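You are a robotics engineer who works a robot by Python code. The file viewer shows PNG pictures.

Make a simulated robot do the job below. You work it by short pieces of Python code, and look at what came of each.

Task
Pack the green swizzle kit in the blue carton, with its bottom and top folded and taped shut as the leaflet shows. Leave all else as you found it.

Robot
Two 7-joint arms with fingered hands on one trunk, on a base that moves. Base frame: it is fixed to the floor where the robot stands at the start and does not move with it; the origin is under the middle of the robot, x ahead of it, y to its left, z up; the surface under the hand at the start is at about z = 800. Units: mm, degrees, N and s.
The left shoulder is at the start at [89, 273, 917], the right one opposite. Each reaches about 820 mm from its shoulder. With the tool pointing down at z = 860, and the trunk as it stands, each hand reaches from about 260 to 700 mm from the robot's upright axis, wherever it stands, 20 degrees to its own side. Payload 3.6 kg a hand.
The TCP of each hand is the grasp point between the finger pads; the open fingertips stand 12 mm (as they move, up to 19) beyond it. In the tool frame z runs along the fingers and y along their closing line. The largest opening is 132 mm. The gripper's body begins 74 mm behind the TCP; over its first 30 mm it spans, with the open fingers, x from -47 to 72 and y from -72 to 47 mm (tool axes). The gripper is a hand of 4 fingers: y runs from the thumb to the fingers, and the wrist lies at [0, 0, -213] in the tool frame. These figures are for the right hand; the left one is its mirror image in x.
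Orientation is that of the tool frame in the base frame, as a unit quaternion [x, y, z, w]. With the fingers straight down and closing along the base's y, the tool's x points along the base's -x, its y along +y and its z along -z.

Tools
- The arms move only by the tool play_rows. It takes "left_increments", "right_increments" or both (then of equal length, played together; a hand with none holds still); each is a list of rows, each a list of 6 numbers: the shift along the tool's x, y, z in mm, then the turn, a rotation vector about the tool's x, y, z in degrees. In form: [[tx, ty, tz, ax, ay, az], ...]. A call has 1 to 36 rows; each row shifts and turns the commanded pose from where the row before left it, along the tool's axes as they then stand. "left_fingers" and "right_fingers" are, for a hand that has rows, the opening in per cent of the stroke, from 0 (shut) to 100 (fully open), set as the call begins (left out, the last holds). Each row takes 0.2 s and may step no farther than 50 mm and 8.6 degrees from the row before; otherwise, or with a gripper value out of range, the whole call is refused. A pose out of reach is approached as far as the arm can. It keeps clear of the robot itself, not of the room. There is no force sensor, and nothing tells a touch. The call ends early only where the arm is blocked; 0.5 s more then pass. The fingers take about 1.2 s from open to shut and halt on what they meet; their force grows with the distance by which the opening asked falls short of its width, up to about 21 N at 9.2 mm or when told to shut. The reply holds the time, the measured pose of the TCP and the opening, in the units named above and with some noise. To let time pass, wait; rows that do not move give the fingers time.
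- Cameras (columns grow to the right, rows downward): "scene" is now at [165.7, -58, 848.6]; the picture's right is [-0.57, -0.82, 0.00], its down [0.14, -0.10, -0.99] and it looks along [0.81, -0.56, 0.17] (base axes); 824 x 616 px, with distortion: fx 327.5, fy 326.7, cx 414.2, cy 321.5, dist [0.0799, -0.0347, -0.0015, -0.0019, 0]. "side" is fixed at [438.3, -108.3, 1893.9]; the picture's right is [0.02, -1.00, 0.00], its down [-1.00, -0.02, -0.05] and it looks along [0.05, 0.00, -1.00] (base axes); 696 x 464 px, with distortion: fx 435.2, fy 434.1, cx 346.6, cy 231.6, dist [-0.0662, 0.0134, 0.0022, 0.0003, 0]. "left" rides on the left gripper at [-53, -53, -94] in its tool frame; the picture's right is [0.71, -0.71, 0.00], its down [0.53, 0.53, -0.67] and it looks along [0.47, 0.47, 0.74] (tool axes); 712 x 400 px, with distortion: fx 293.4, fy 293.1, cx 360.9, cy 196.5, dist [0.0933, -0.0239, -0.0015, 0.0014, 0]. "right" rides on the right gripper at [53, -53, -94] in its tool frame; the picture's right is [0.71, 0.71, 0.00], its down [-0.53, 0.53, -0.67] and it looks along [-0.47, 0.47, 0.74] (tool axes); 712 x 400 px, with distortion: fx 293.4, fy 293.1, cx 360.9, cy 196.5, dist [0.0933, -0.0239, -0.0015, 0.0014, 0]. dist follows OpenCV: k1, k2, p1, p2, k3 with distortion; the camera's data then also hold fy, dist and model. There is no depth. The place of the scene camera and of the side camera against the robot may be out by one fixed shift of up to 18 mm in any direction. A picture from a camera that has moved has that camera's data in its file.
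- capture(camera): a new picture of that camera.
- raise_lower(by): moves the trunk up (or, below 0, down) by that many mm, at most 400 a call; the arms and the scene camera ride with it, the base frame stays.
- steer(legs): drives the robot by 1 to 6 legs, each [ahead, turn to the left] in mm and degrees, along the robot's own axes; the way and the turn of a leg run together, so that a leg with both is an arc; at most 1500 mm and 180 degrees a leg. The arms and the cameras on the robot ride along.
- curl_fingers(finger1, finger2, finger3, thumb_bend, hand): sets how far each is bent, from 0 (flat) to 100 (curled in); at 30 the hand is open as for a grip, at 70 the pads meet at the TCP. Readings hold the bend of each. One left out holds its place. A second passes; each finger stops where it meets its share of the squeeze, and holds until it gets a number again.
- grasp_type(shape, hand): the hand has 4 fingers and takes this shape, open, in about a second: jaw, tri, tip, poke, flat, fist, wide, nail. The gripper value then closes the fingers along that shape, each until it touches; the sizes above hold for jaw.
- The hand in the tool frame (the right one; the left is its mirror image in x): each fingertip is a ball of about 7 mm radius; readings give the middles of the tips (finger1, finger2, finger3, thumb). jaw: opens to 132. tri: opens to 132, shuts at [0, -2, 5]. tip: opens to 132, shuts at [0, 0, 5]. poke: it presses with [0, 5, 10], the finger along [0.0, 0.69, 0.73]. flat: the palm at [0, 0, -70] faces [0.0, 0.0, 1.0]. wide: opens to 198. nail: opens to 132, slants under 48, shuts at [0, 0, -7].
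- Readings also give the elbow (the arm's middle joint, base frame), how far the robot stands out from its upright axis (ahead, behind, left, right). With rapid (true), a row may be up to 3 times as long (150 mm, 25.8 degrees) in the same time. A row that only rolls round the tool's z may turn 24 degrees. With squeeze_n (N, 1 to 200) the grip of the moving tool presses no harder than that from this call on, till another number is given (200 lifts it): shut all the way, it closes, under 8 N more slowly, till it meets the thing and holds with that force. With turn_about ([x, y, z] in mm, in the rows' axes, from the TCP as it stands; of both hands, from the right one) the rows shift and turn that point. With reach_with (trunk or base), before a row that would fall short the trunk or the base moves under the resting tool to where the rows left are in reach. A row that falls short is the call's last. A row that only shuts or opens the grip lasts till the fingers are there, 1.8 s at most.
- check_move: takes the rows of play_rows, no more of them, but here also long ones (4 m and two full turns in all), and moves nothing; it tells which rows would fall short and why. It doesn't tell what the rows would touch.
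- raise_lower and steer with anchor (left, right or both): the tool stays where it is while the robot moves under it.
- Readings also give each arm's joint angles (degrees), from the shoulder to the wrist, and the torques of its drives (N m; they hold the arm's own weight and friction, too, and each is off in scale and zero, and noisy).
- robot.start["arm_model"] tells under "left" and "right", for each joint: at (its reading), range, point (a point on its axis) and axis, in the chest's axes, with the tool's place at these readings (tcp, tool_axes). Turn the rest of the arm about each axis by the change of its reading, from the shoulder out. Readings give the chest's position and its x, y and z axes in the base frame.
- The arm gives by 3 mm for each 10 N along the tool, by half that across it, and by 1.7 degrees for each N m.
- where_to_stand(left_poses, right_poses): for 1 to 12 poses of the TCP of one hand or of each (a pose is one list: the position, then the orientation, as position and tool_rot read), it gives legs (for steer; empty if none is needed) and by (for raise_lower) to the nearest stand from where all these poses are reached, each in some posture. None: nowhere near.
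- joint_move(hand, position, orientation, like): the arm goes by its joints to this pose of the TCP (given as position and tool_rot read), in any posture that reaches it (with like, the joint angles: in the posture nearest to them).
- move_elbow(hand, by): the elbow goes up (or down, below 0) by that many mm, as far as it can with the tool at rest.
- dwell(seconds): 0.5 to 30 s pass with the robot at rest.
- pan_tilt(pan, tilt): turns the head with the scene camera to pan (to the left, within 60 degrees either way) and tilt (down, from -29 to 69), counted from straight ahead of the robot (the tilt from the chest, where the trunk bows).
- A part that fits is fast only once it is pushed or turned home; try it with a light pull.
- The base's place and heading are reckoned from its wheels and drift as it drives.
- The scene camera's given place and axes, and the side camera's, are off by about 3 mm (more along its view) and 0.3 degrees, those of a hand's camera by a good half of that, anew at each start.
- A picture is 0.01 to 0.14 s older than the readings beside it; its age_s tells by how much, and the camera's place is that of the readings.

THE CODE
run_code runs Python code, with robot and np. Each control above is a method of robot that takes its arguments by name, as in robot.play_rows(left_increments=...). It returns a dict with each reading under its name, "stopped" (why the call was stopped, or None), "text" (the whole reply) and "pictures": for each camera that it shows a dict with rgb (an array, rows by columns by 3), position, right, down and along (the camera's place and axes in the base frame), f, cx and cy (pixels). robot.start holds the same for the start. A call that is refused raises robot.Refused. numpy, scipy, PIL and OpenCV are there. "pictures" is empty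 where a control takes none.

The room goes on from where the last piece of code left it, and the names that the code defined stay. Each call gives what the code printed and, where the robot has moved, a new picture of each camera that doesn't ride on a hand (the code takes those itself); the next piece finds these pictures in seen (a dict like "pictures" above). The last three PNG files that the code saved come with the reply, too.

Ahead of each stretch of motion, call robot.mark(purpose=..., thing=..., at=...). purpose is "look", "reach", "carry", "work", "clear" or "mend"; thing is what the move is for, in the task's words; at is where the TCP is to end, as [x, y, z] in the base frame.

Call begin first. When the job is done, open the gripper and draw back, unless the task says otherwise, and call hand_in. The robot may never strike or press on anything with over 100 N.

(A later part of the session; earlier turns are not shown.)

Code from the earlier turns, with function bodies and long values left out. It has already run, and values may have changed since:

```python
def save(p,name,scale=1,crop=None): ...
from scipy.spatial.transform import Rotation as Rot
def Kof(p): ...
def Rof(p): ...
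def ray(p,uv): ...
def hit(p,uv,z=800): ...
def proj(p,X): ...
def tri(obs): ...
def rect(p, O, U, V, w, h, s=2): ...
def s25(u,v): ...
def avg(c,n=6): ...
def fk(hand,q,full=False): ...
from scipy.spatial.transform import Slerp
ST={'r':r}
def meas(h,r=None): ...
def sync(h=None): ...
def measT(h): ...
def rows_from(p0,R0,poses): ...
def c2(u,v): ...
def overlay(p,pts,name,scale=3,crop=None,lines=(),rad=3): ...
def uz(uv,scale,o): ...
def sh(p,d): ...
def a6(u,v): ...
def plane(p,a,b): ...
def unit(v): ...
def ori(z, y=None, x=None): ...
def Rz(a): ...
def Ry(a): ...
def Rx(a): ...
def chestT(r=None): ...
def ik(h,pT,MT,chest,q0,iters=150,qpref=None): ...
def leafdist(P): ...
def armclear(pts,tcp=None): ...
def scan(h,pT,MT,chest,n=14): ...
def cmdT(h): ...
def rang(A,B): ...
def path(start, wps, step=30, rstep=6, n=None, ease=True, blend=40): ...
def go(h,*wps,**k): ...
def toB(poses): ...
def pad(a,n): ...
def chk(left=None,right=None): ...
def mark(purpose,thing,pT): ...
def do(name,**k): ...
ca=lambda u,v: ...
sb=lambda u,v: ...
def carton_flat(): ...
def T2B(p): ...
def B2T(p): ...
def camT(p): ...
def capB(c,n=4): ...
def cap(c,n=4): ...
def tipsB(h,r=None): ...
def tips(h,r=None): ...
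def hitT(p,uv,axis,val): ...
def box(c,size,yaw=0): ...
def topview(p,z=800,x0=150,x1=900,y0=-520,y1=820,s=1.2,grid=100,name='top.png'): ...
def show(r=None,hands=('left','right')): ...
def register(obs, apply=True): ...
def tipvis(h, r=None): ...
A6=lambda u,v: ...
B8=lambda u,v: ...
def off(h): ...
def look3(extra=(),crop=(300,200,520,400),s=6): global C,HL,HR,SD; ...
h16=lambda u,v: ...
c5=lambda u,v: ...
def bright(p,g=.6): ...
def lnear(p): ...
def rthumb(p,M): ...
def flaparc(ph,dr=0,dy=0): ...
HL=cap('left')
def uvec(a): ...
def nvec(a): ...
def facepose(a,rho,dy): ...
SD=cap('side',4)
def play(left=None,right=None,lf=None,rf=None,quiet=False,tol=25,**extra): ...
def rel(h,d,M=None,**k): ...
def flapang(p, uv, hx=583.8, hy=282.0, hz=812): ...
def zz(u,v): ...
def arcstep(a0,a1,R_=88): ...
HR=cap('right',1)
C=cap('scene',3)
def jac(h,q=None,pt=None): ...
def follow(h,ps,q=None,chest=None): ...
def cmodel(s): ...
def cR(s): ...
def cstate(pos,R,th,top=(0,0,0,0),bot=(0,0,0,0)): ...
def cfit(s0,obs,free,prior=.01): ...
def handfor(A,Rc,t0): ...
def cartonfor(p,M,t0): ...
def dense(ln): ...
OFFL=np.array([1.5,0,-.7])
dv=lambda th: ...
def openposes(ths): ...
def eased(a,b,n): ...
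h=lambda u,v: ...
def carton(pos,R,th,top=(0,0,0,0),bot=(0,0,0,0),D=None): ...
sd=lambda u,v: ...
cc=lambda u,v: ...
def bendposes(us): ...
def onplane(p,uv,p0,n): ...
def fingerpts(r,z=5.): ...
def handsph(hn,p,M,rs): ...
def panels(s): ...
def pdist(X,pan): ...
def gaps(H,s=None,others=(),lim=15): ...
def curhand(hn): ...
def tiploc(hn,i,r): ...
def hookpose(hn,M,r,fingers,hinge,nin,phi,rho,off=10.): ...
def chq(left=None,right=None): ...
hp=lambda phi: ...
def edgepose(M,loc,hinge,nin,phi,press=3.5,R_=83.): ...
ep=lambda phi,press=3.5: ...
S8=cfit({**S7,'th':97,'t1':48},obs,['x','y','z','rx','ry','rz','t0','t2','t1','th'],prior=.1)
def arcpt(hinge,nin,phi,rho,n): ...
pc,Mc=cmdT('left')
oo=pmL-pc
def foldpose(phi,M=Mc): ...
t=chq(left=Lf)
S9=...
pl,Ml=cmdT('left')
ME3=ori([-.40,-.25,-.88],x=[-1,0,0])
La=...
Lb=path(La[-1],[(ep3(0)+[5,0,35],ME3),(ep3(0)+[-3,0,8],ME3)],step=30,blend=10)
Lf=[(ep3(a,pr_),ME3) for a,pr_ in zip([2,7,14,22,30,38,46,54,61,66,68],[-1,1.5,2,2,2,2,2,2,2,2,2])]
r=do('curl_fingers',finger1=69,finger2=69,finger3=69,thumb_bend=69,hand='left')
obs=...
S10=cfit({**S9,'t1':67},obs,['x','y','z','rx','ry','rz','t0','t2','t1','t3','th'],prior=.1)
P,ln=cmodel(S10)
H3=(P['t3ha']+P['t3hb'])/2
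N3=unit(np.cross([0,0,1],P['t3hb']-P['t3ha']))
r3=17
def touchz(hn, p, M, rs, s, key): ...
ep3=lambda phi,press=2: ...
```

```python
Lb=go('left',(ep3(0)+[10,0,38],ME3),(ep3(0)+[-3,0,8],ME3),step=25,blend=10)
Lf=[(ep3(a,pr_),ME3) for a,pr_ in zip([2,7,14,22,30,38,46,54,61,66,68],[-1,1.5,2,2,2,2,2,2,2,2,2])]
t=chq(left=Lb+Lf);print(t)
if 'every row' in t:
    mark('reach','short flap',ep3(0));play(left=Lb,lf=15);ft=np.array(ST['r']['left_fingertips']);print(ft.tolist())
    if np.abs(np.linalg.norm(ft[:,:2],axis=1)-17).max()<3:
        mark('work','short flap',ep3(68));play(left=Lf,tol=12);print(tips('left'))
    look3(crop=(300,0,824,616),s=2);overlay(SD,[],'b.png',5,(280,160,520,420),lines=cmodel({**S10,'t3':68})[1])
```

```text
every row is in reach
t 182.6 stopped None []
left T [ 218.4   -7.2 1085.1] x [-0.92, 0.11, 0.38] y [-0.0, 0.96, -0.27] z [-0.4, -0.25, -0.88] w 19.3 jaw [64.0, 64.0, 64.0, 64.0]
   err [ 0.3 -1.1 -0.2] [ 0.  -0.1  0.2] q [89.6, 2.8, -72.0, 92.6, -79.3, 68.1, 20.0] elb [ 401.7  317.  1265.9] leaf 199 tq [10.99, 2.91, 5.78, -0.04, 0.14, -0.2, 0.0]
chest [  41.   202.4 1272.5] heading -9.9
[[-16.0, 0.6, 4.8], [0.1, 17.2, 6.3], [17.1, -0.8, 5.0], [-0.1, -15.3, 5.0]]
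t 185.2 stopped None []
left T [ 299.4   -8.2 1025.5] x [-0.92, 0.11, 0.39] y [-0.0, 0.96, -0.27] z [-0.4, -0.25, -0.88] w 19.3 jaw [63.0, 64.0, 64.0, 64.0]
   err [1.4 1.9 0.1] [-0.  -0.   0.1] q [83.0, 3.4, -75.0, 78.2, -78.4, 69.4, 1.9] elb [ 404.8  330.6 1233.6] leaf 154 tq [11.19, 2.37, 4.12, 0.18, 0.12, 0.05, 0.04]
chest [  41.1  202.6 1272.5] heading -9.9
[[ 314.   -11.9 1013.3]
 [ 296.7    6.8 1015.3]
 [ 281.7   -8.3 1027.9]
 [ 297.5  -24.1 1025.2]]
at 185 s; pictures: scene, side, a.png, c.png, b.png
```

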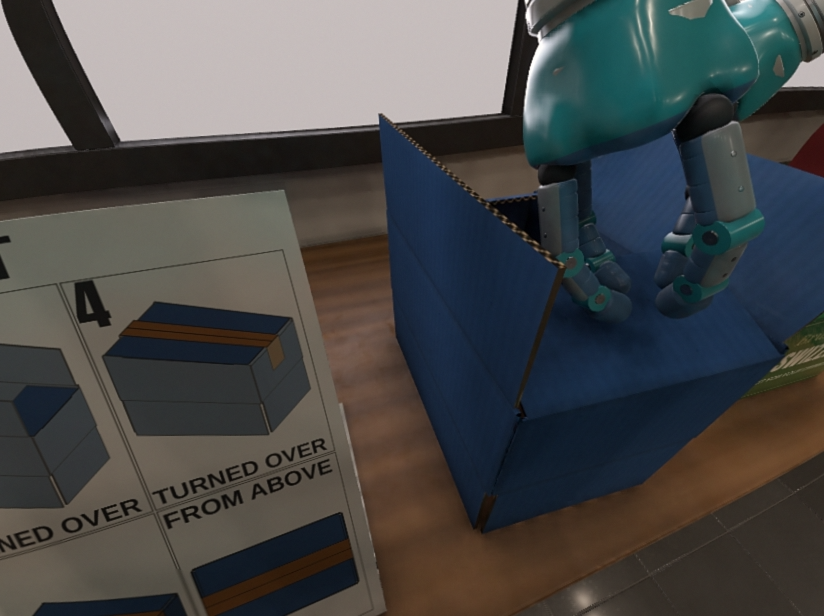

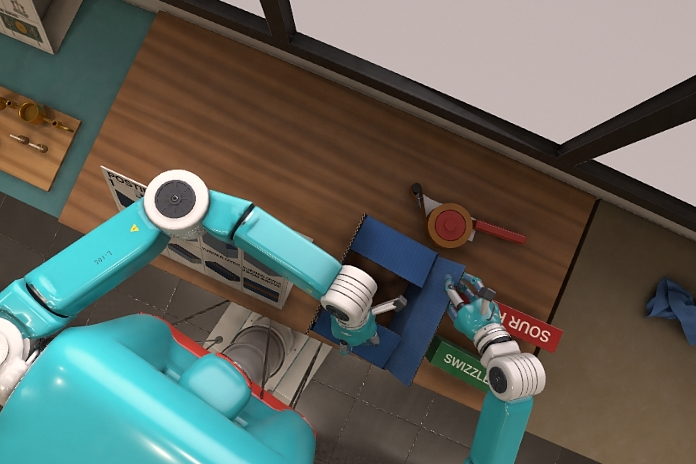

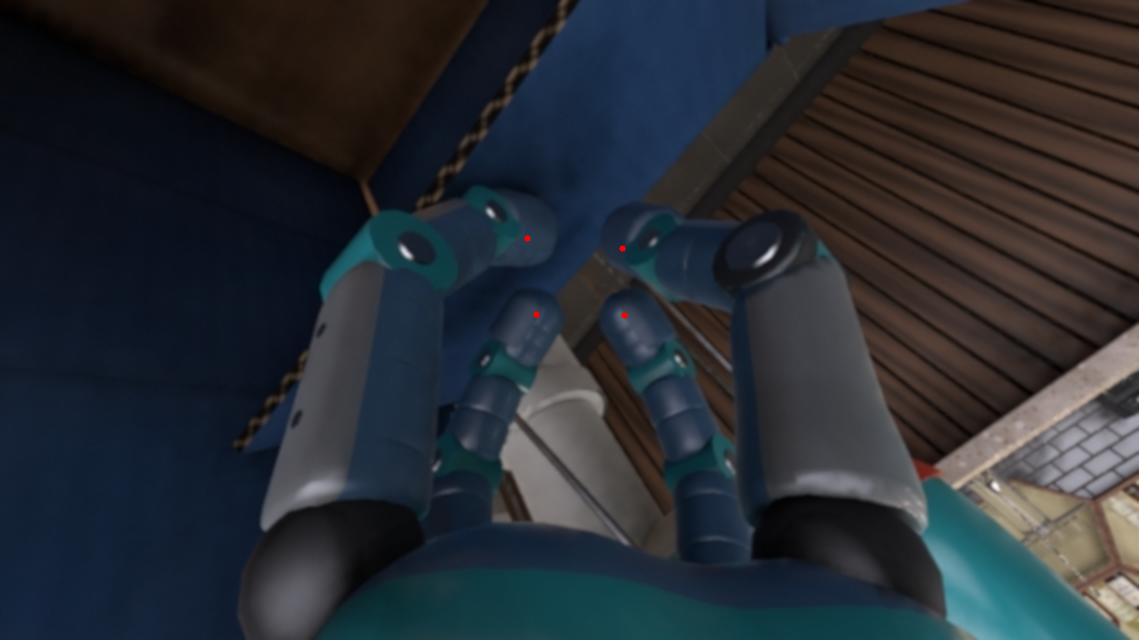

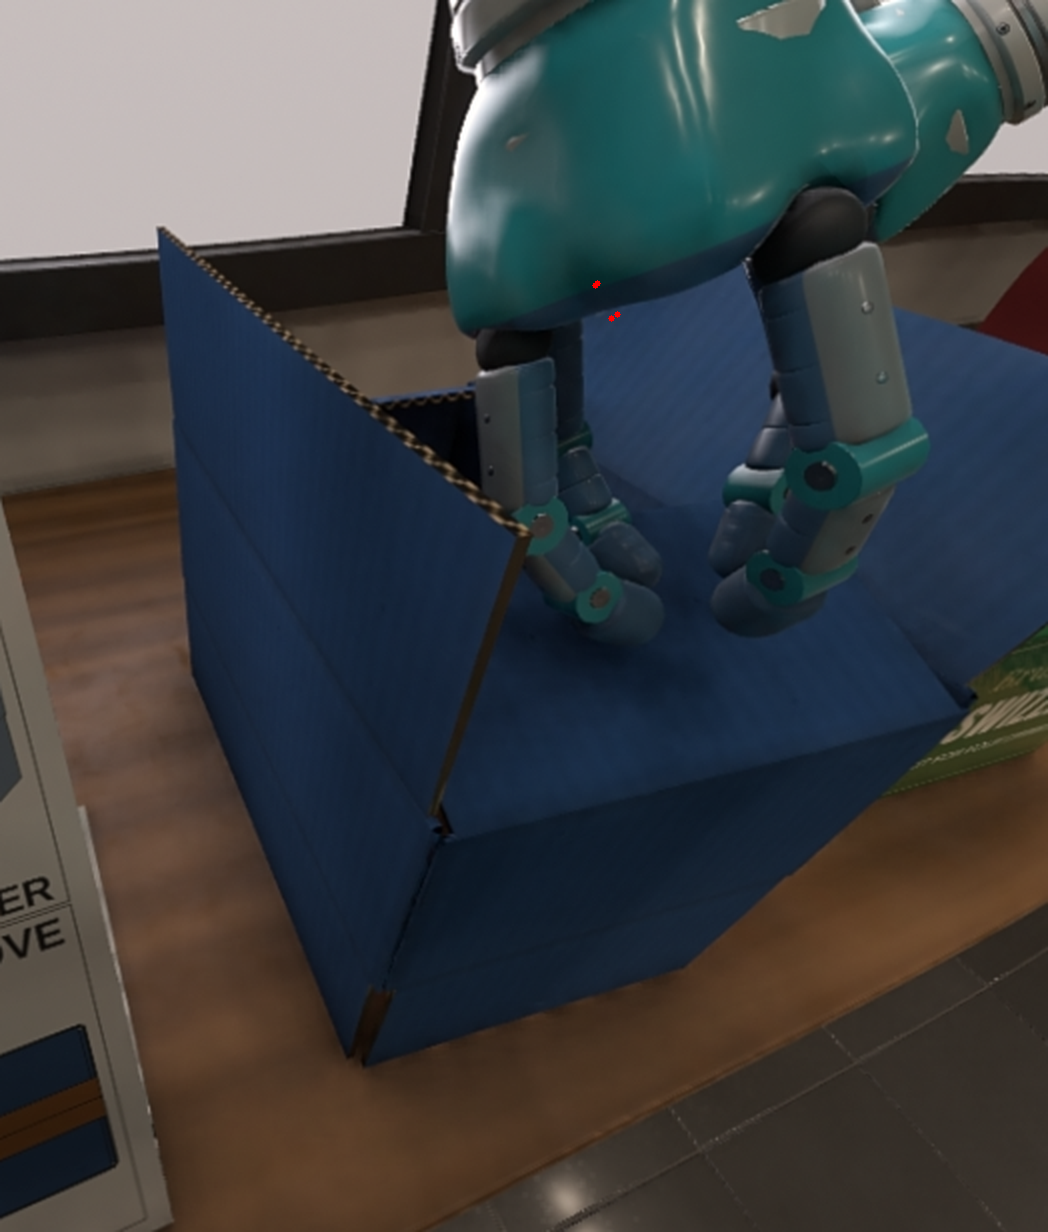

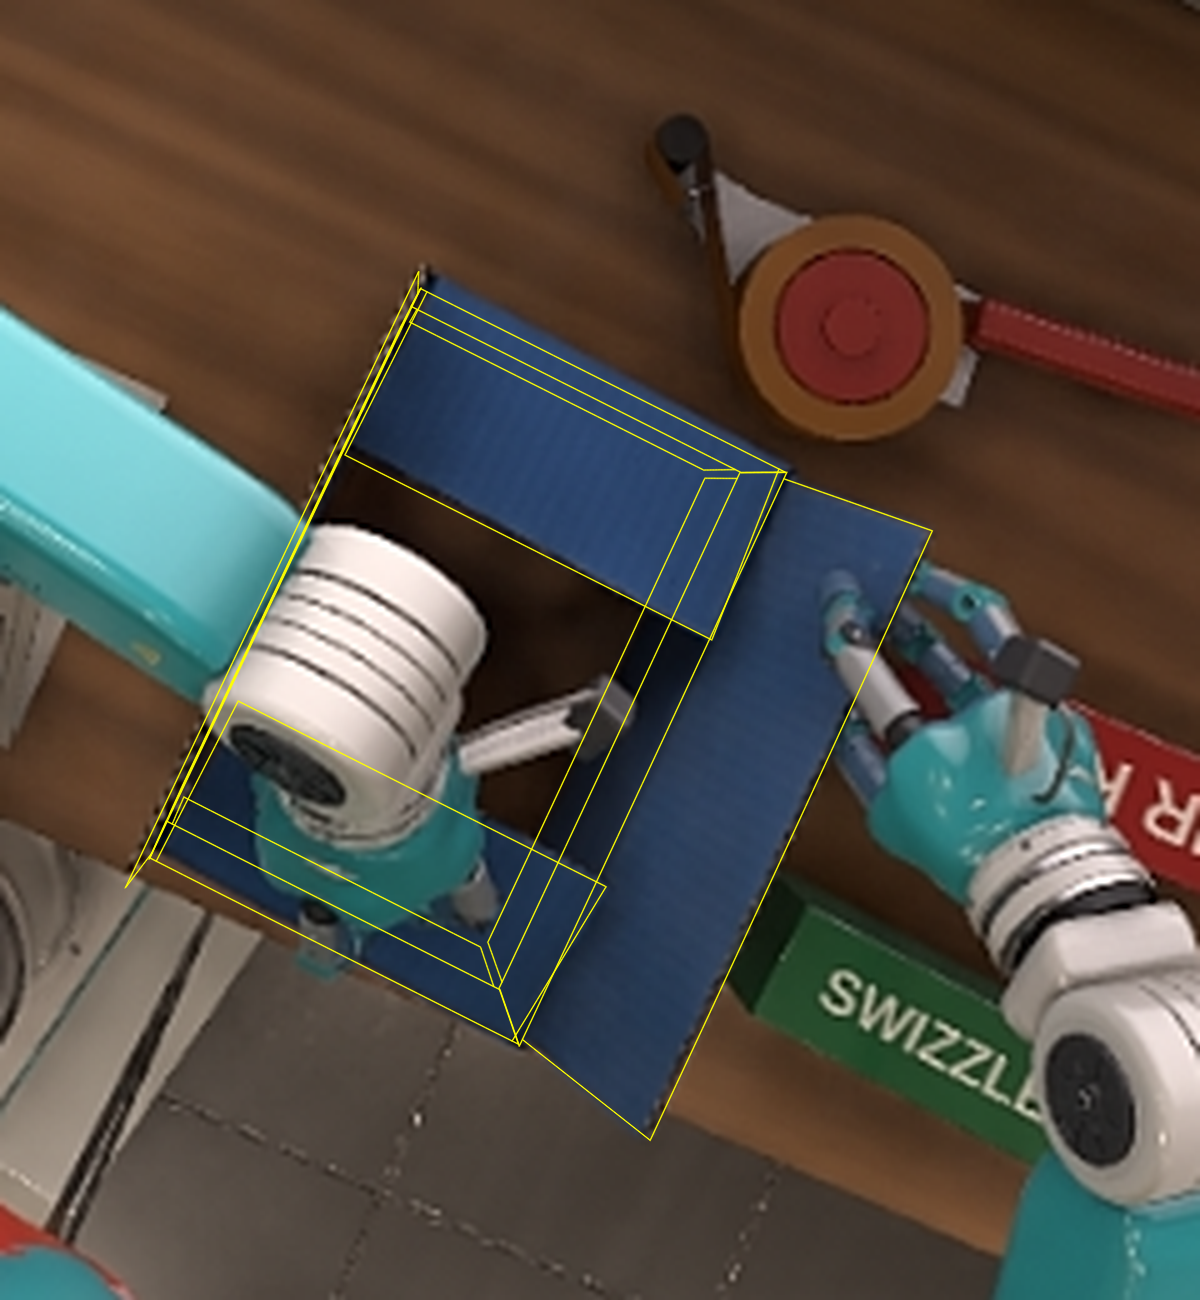

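```python
def rollfold(hn,hinge0,nin,phi0,phis,dh=(0,0,0),use=range(4),nn=8.8,Mf=None):
    # lead the hand round the hinge so that the touching fingertip rolls on the flap; dh: wanted shift of the hinge
    pc,Mc=cmdT(hn);pm,Mm=measT(hn);oo=pm-pc;loc=(tips(hn)-pm)@Mm;Z=np.array([0,0,1.]);e=np.cross(nin,Z);out=[]
    un=lambda a:(arcpt([0,0,0],nin,a,1,0),arcpt([0,0,0],nin,a,0,1))
    q=pm-np.array(hinge0,float);a=phi0;M=Mc;use=list(use)
    u,n=un(a);n0=min((q+loc@M.T)[use]@n)
    for ph in phis:
        for a1 in np.linspace(a,ph,6)[1:]:
            u,n=un(a);T=q+loc@M.T;i=use[int(np.argmin(T[use]@n))];rho=T[i]@u-.1*(a1-a);w=np.clip((a1-phi0)/12,0,1)
            M=Mf((a1-phi0)/(phis[-1]-phi0))@Mc if Mf else Mc
            u,n=un(a1);q=rho*u+(T[i]@e)*e-M@loc[i];q=q+n*(n0+(nn-n0)*w-min((q+loc@M.T)[use]@n));a=a1
        out.append((np.array(hinge0)+np.array(dh)*w+q-oo,M))
    return out
N3=unit([1,-.03,0])
Lf=rollfold('left',[258.6,-9,985.7],N3,72,eased(72,120,9),dh=[-3,0,0]);print([p.round(1).tolist() for p,M in Lf])
print(gaps(handsph('left',Lf[-1][0],Lf[-1][1],17),{**S10,'t3':120},[curhand('right')]))
t=chq(left=Lf);print(t)
if 'every row' in t:
    mark('work','short flap',Lf[-1][0]);play(left=Lf,tol=8);print(tips('left'))
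    look3(crop=(300,0,824,616),s=2);overlay(SD,[],'b.png',5,(280,160,520,420),lines=cmodel({**S10,'t3':118})[1])
```

```text
[[298.3, -10.1, 1022.5], [298.5, -10.1, 1016.9], [298.7, -10.2, 1010.3], [299.1, -10.2, 1003.7], [298.8, -10.2, 998.1], [298.2, -10.2, 993.6], [297.1, -10.1, 989.4], [295.9, -10.1, 985.9], [295.1, -10.1, 984.2]]
{'W3': (7.8, 'f3.1'), 't3': (-1.7, 'f2.0')}
every row is in reach
t 187.4 stopped None []
left T [297.8  -8.4 986.8] x [-0.92, 0.11, 0.39] y [-0.0, 0.96, -0.27] z [-0.4, -0.25, -0.88] w 19.6 jaw [62.0, 66.0, 64.0, 64.0]
   err [2.7 1.7 2.6] [-0.1  0.2  0.2] q [79.5, 2.0, -78.3, 76.2, -80.6, 66.6, -0.2] elb [ 399.   332.9 1212.1] leaf 121 tq [10.41, 0.82, 3.27, 0.39, 0.12, 0.07, -0.04]
chest [  41.2  202.6 1272.5] heading -9.9
[[313.8 -12.2 974.3]
 [296.6   4.7 979.8]
 [280.2  -8.6 989.3]
 [296.  -24.4 986.6]]
at 187 s; pictures: scene, side, a.png, c.png, b.png
```

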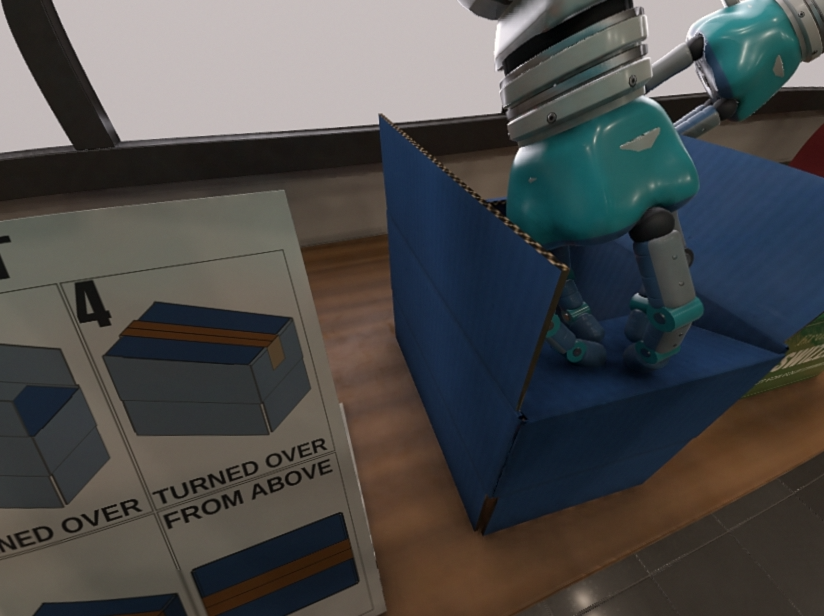

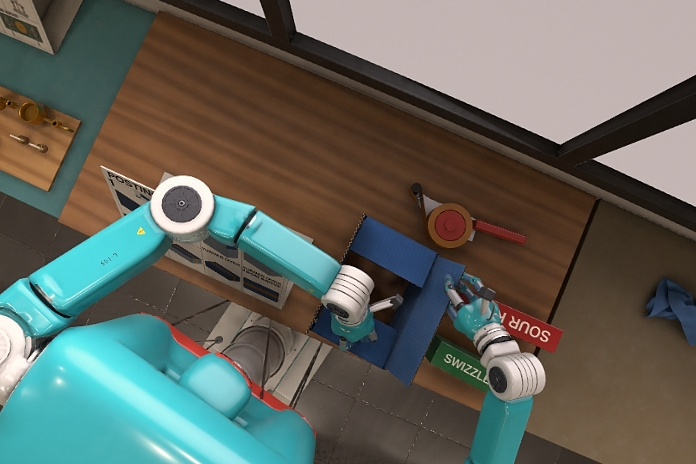

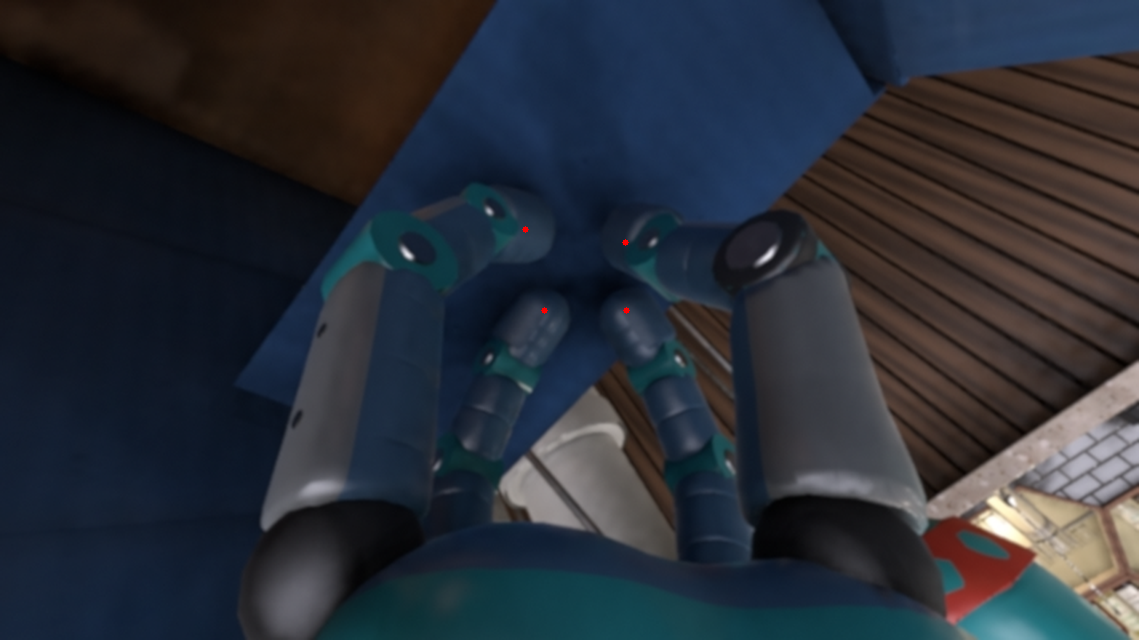

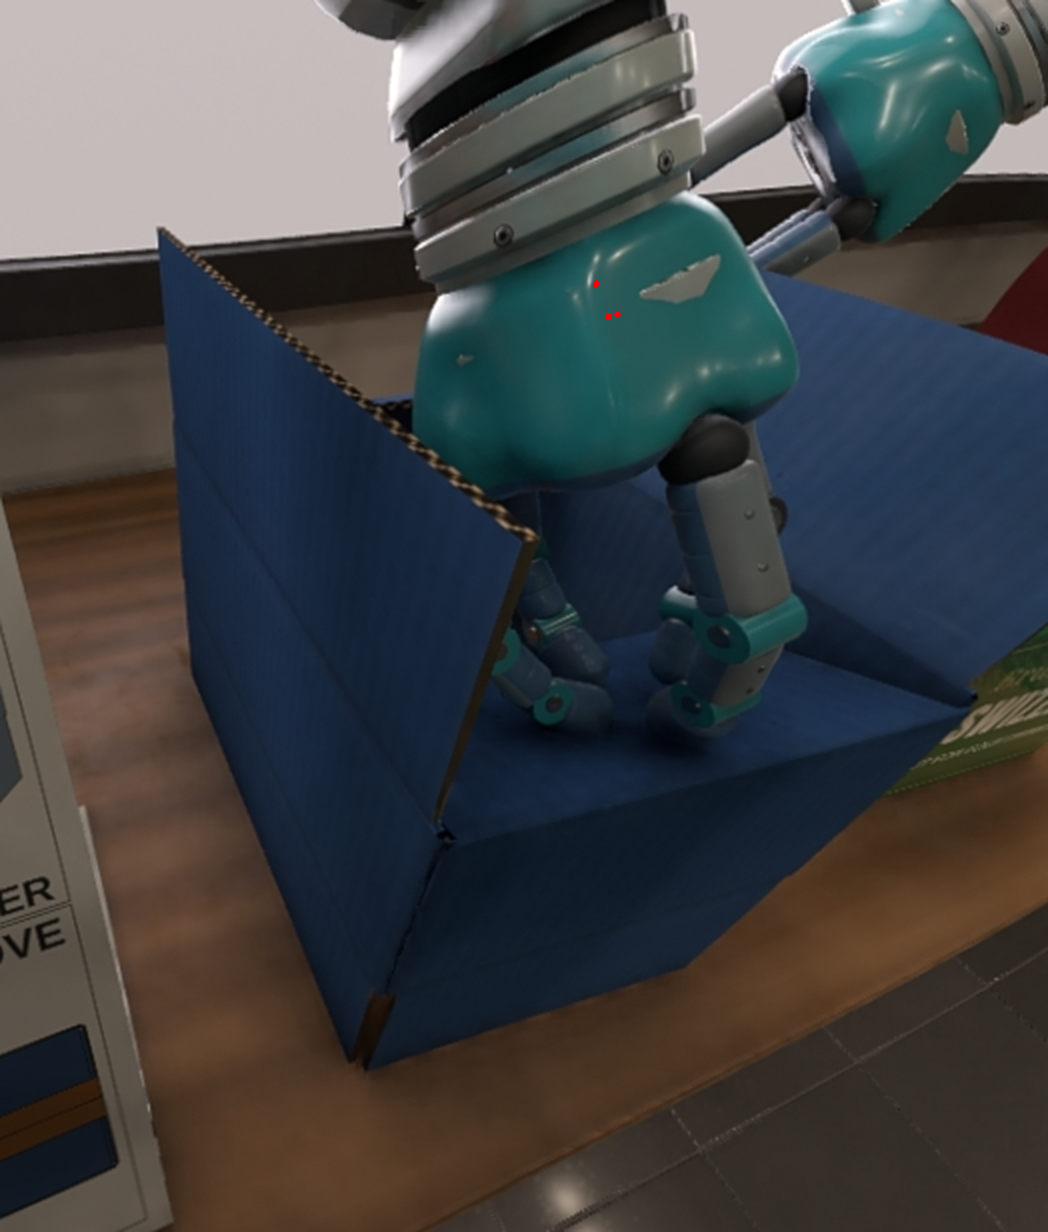

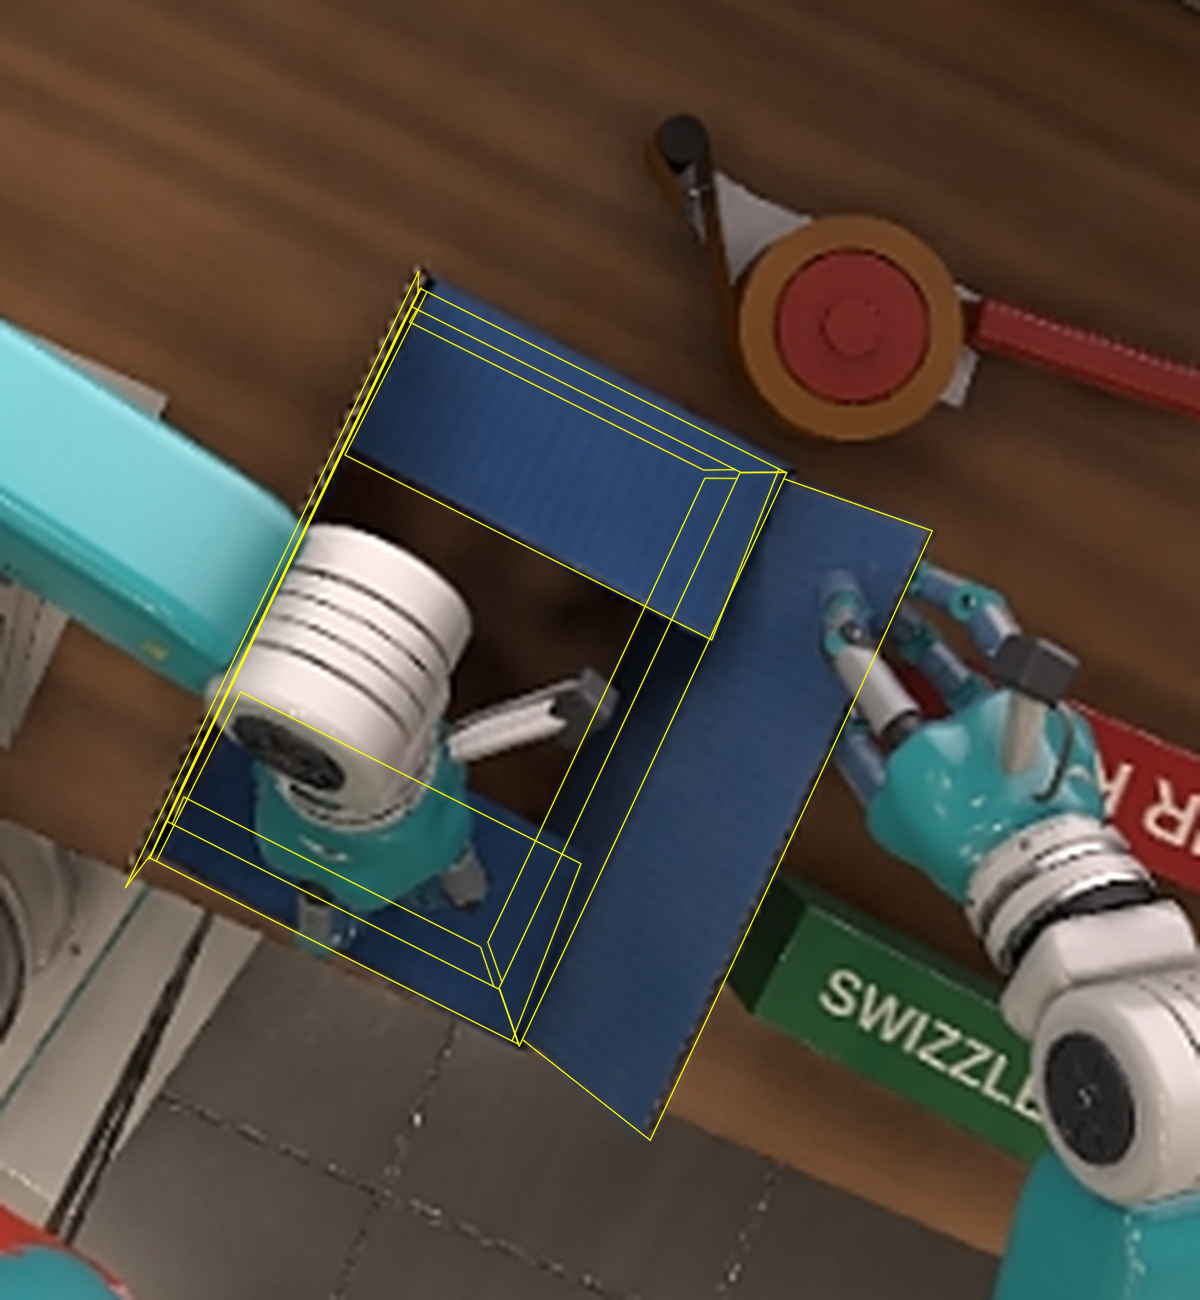

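```python
pl,Ml=cmdT('left')
MH=Rz(-1.5)@ori([0,-.06,-1],x=[-1,0,0])
La=go('left',(pl+[2,0,30],Ml),([335,8,1062],None),([388,24,1060],MH),step=22,blend=14)
Ld=path(La[-1],[([388,24,991],MH)],step=14)
t=chq(left=La+Ld);print(t)
for p,M in La: 
    g=gaps(handsph('left',p+OFFL,M,17),{**S10,'t3':55},[curhand('right')],lim=5)
    if g: print(p,g)
if 'every row' in t:
    mark('reach','short flaps',La[-1][0]);play(left=La,quiet=True)
    r=do('curl_fingers',finger1=28,finger2=69,finger3=28,thumb_bend=69,hand='left');show(hands=['left']);print(r['left_fingertips'],tips('left'))
    look3(crop=(300,0,824,616),s=2);overlay(SD,[],'b.png',5,(280,160,520,420),lines=cmodel({**S10,'t3':55})[1])
```

```text
every row is in reach
[295.6 -10.1 992.2] {'t3': (-10.8, 'f2.5')}
[ 297.7   -9.5 1008.8] {'t3': (-9.9, 'f4.1')}
[ 306.1   -5.8 1025.5] {'t3': (-9.7, 'f2.1')}
[ 318.1   -0.1 1040.6] {'t3': (-6.8, 'f2.0')}
[ 330.     5.5 1055. ] {'t3': (2.0, 'f2.0')}
[ 388.   24. 1060.] {'t2': (4.2, 'f2.3')}
t 191.3 stopped None []
left T [ 389.9   26.1 1060.8] x [-1.0, 0.02, 0.0] y [0.02, 1.0, -0.06] z [-0.0, -0.06, -1.0] w 39.3 fingers [41.0, 69.0, 41.0, 69.0]
   err [1.9 2.1 0.8] [0.1 0.1 0.1] q [97.3, 6.6, -80.4, 77.8, -85.2, 79.0, 7.9] elb [ 405.1  325.2 1309.5] leaf 149 tq [12.17, 4.81, 5.41, -0.84, -0.02, 0.03, 0.08]
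chest [  41.1  202.4 1272.5] heading -9.9
[[-52.6, 0.0, 8.5], [-0.3, 7.6, 4.8], [54.2, -0.2, 9.0], [-0.2, -8.9, 5.5]] [[ 442.5   24.4 1052.2]
 [ 390.4   33.4 1055.6]
 [ 335.7   26.7 1051.9]
 [ 389.9   16.9 1055.8]]
at 191 s; pictures: scene, side, a.png, c.png, b.png
```

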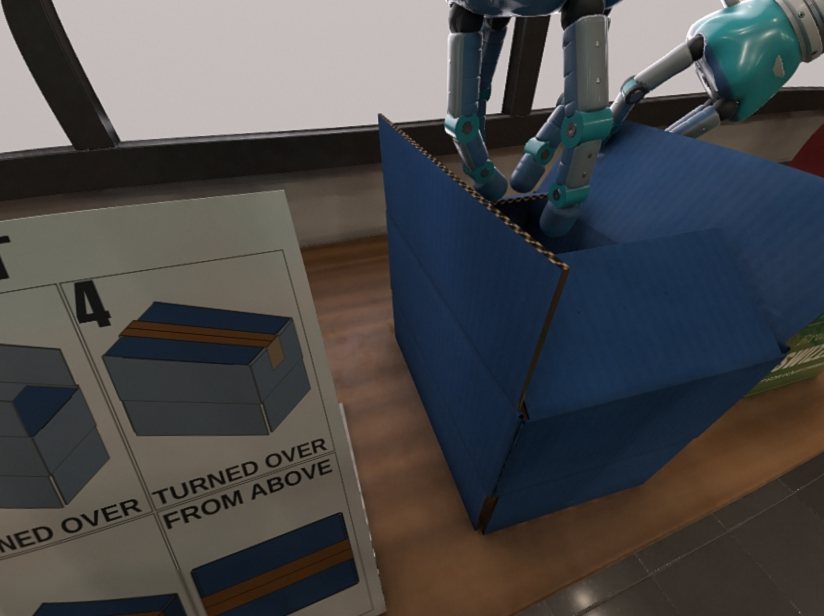

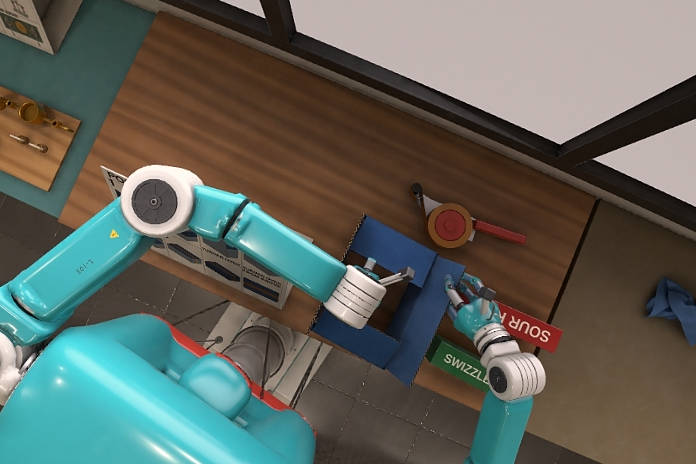

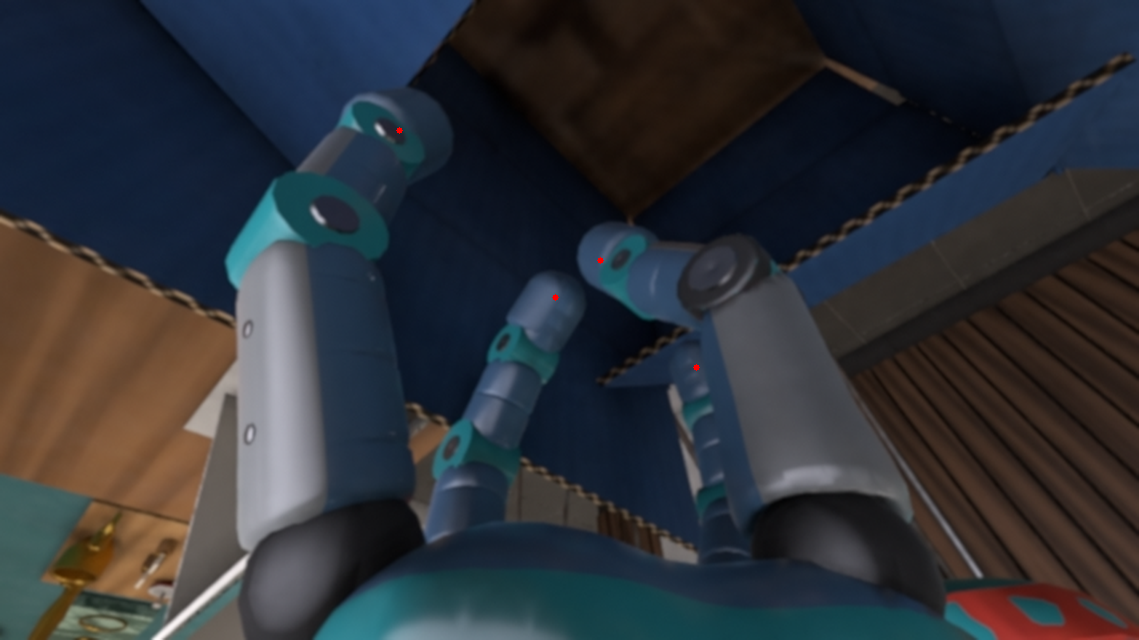

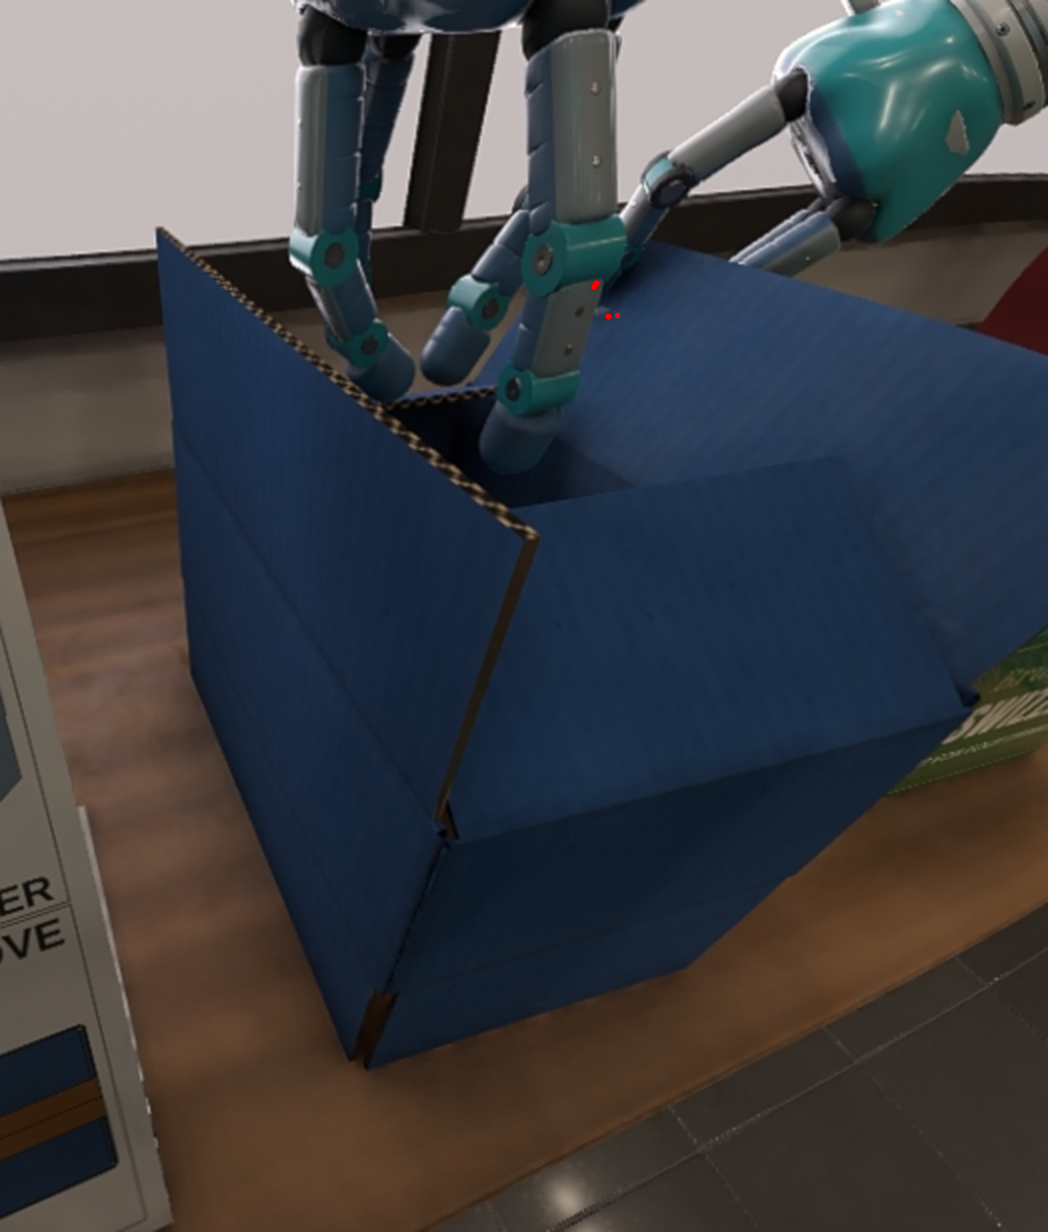

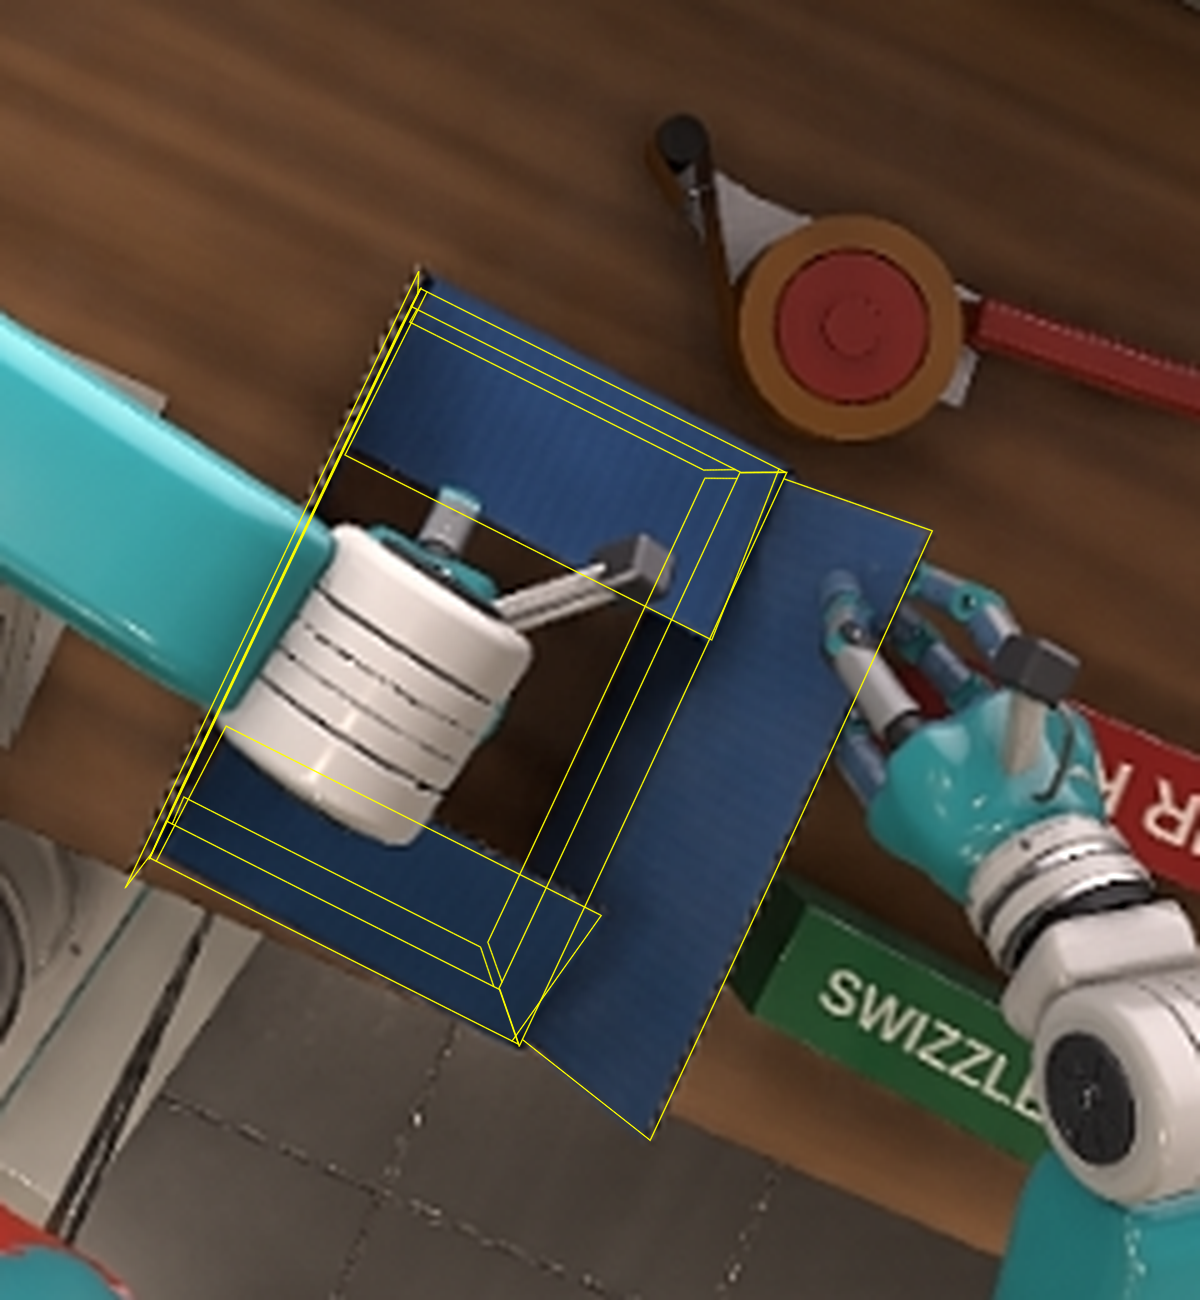

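```python
r=do('dwell',seconds=.7);print(r['left_fingertips'],r['left_bend']);ft=np.array(r['left_fingertips'])
if min(abs(ft[0,0]),abs(ft[2,0]))>71:
    zt=989.5+ft[[0,2],2].mean()-5.5
    mark('work','short flaps',[387,23,zt]);play(left=go('left',([386,23,1030],MH),([387,23,zt],MH),step=12,blend=5),tol=14);print(ST['r']['left_fingertips'],tips('left'))
look3(crop=(300,0,824,616),s=2);overlay(SD,[],'b.png',5,(280,160,520,420),lines=cmodel({**S10,'t3':93,'t1':93})[1])
```

```text
[[-72.0, -0.3, 4.8], [-0.3, 7.6, 4.8], [71.6, 0.3, 5.3], [-0.2, -8.1, 5.3]] [30.0, 69.0, 30.0, 69.0]
t 194.0 stopped None []
left T [387.4  23.3 990.6] x [-1.0, 0.03, 0.0] y [0.03, 1.0, -0.06] z [-0.0, -0.06, -1.0] w 60.2 fingers [28.0, 69.0, 28.0, 69.0]
   err [0.4 0.3 1.6] [-0.   0.2 -0. ] q [91.3, 3.1, -86.0, 74.7, -90.0, 73.3, 7.4] elb [ 402.   319.9 1271. ] leaf 134 tq [10.49, 2.67, 3.13, -0.72, -0.04, -0.03, -0.02]
chest [  41.   202.5 1272.5] heading -9.9
[[-75.6, 0.2, 4.4], [-0.3, 7.6, 4.8], [75.6, -0.8, 4.3], [-0.2, -8.1, 5.3]] [[462.9  21.2 986. ]
 [387.8  30.5 985.4]
 [311.7  24.2 986.6]
 [387.3  14.9 985.8]]
at 194 s; pictures: scene, side, a.png, c.png, b.png
```

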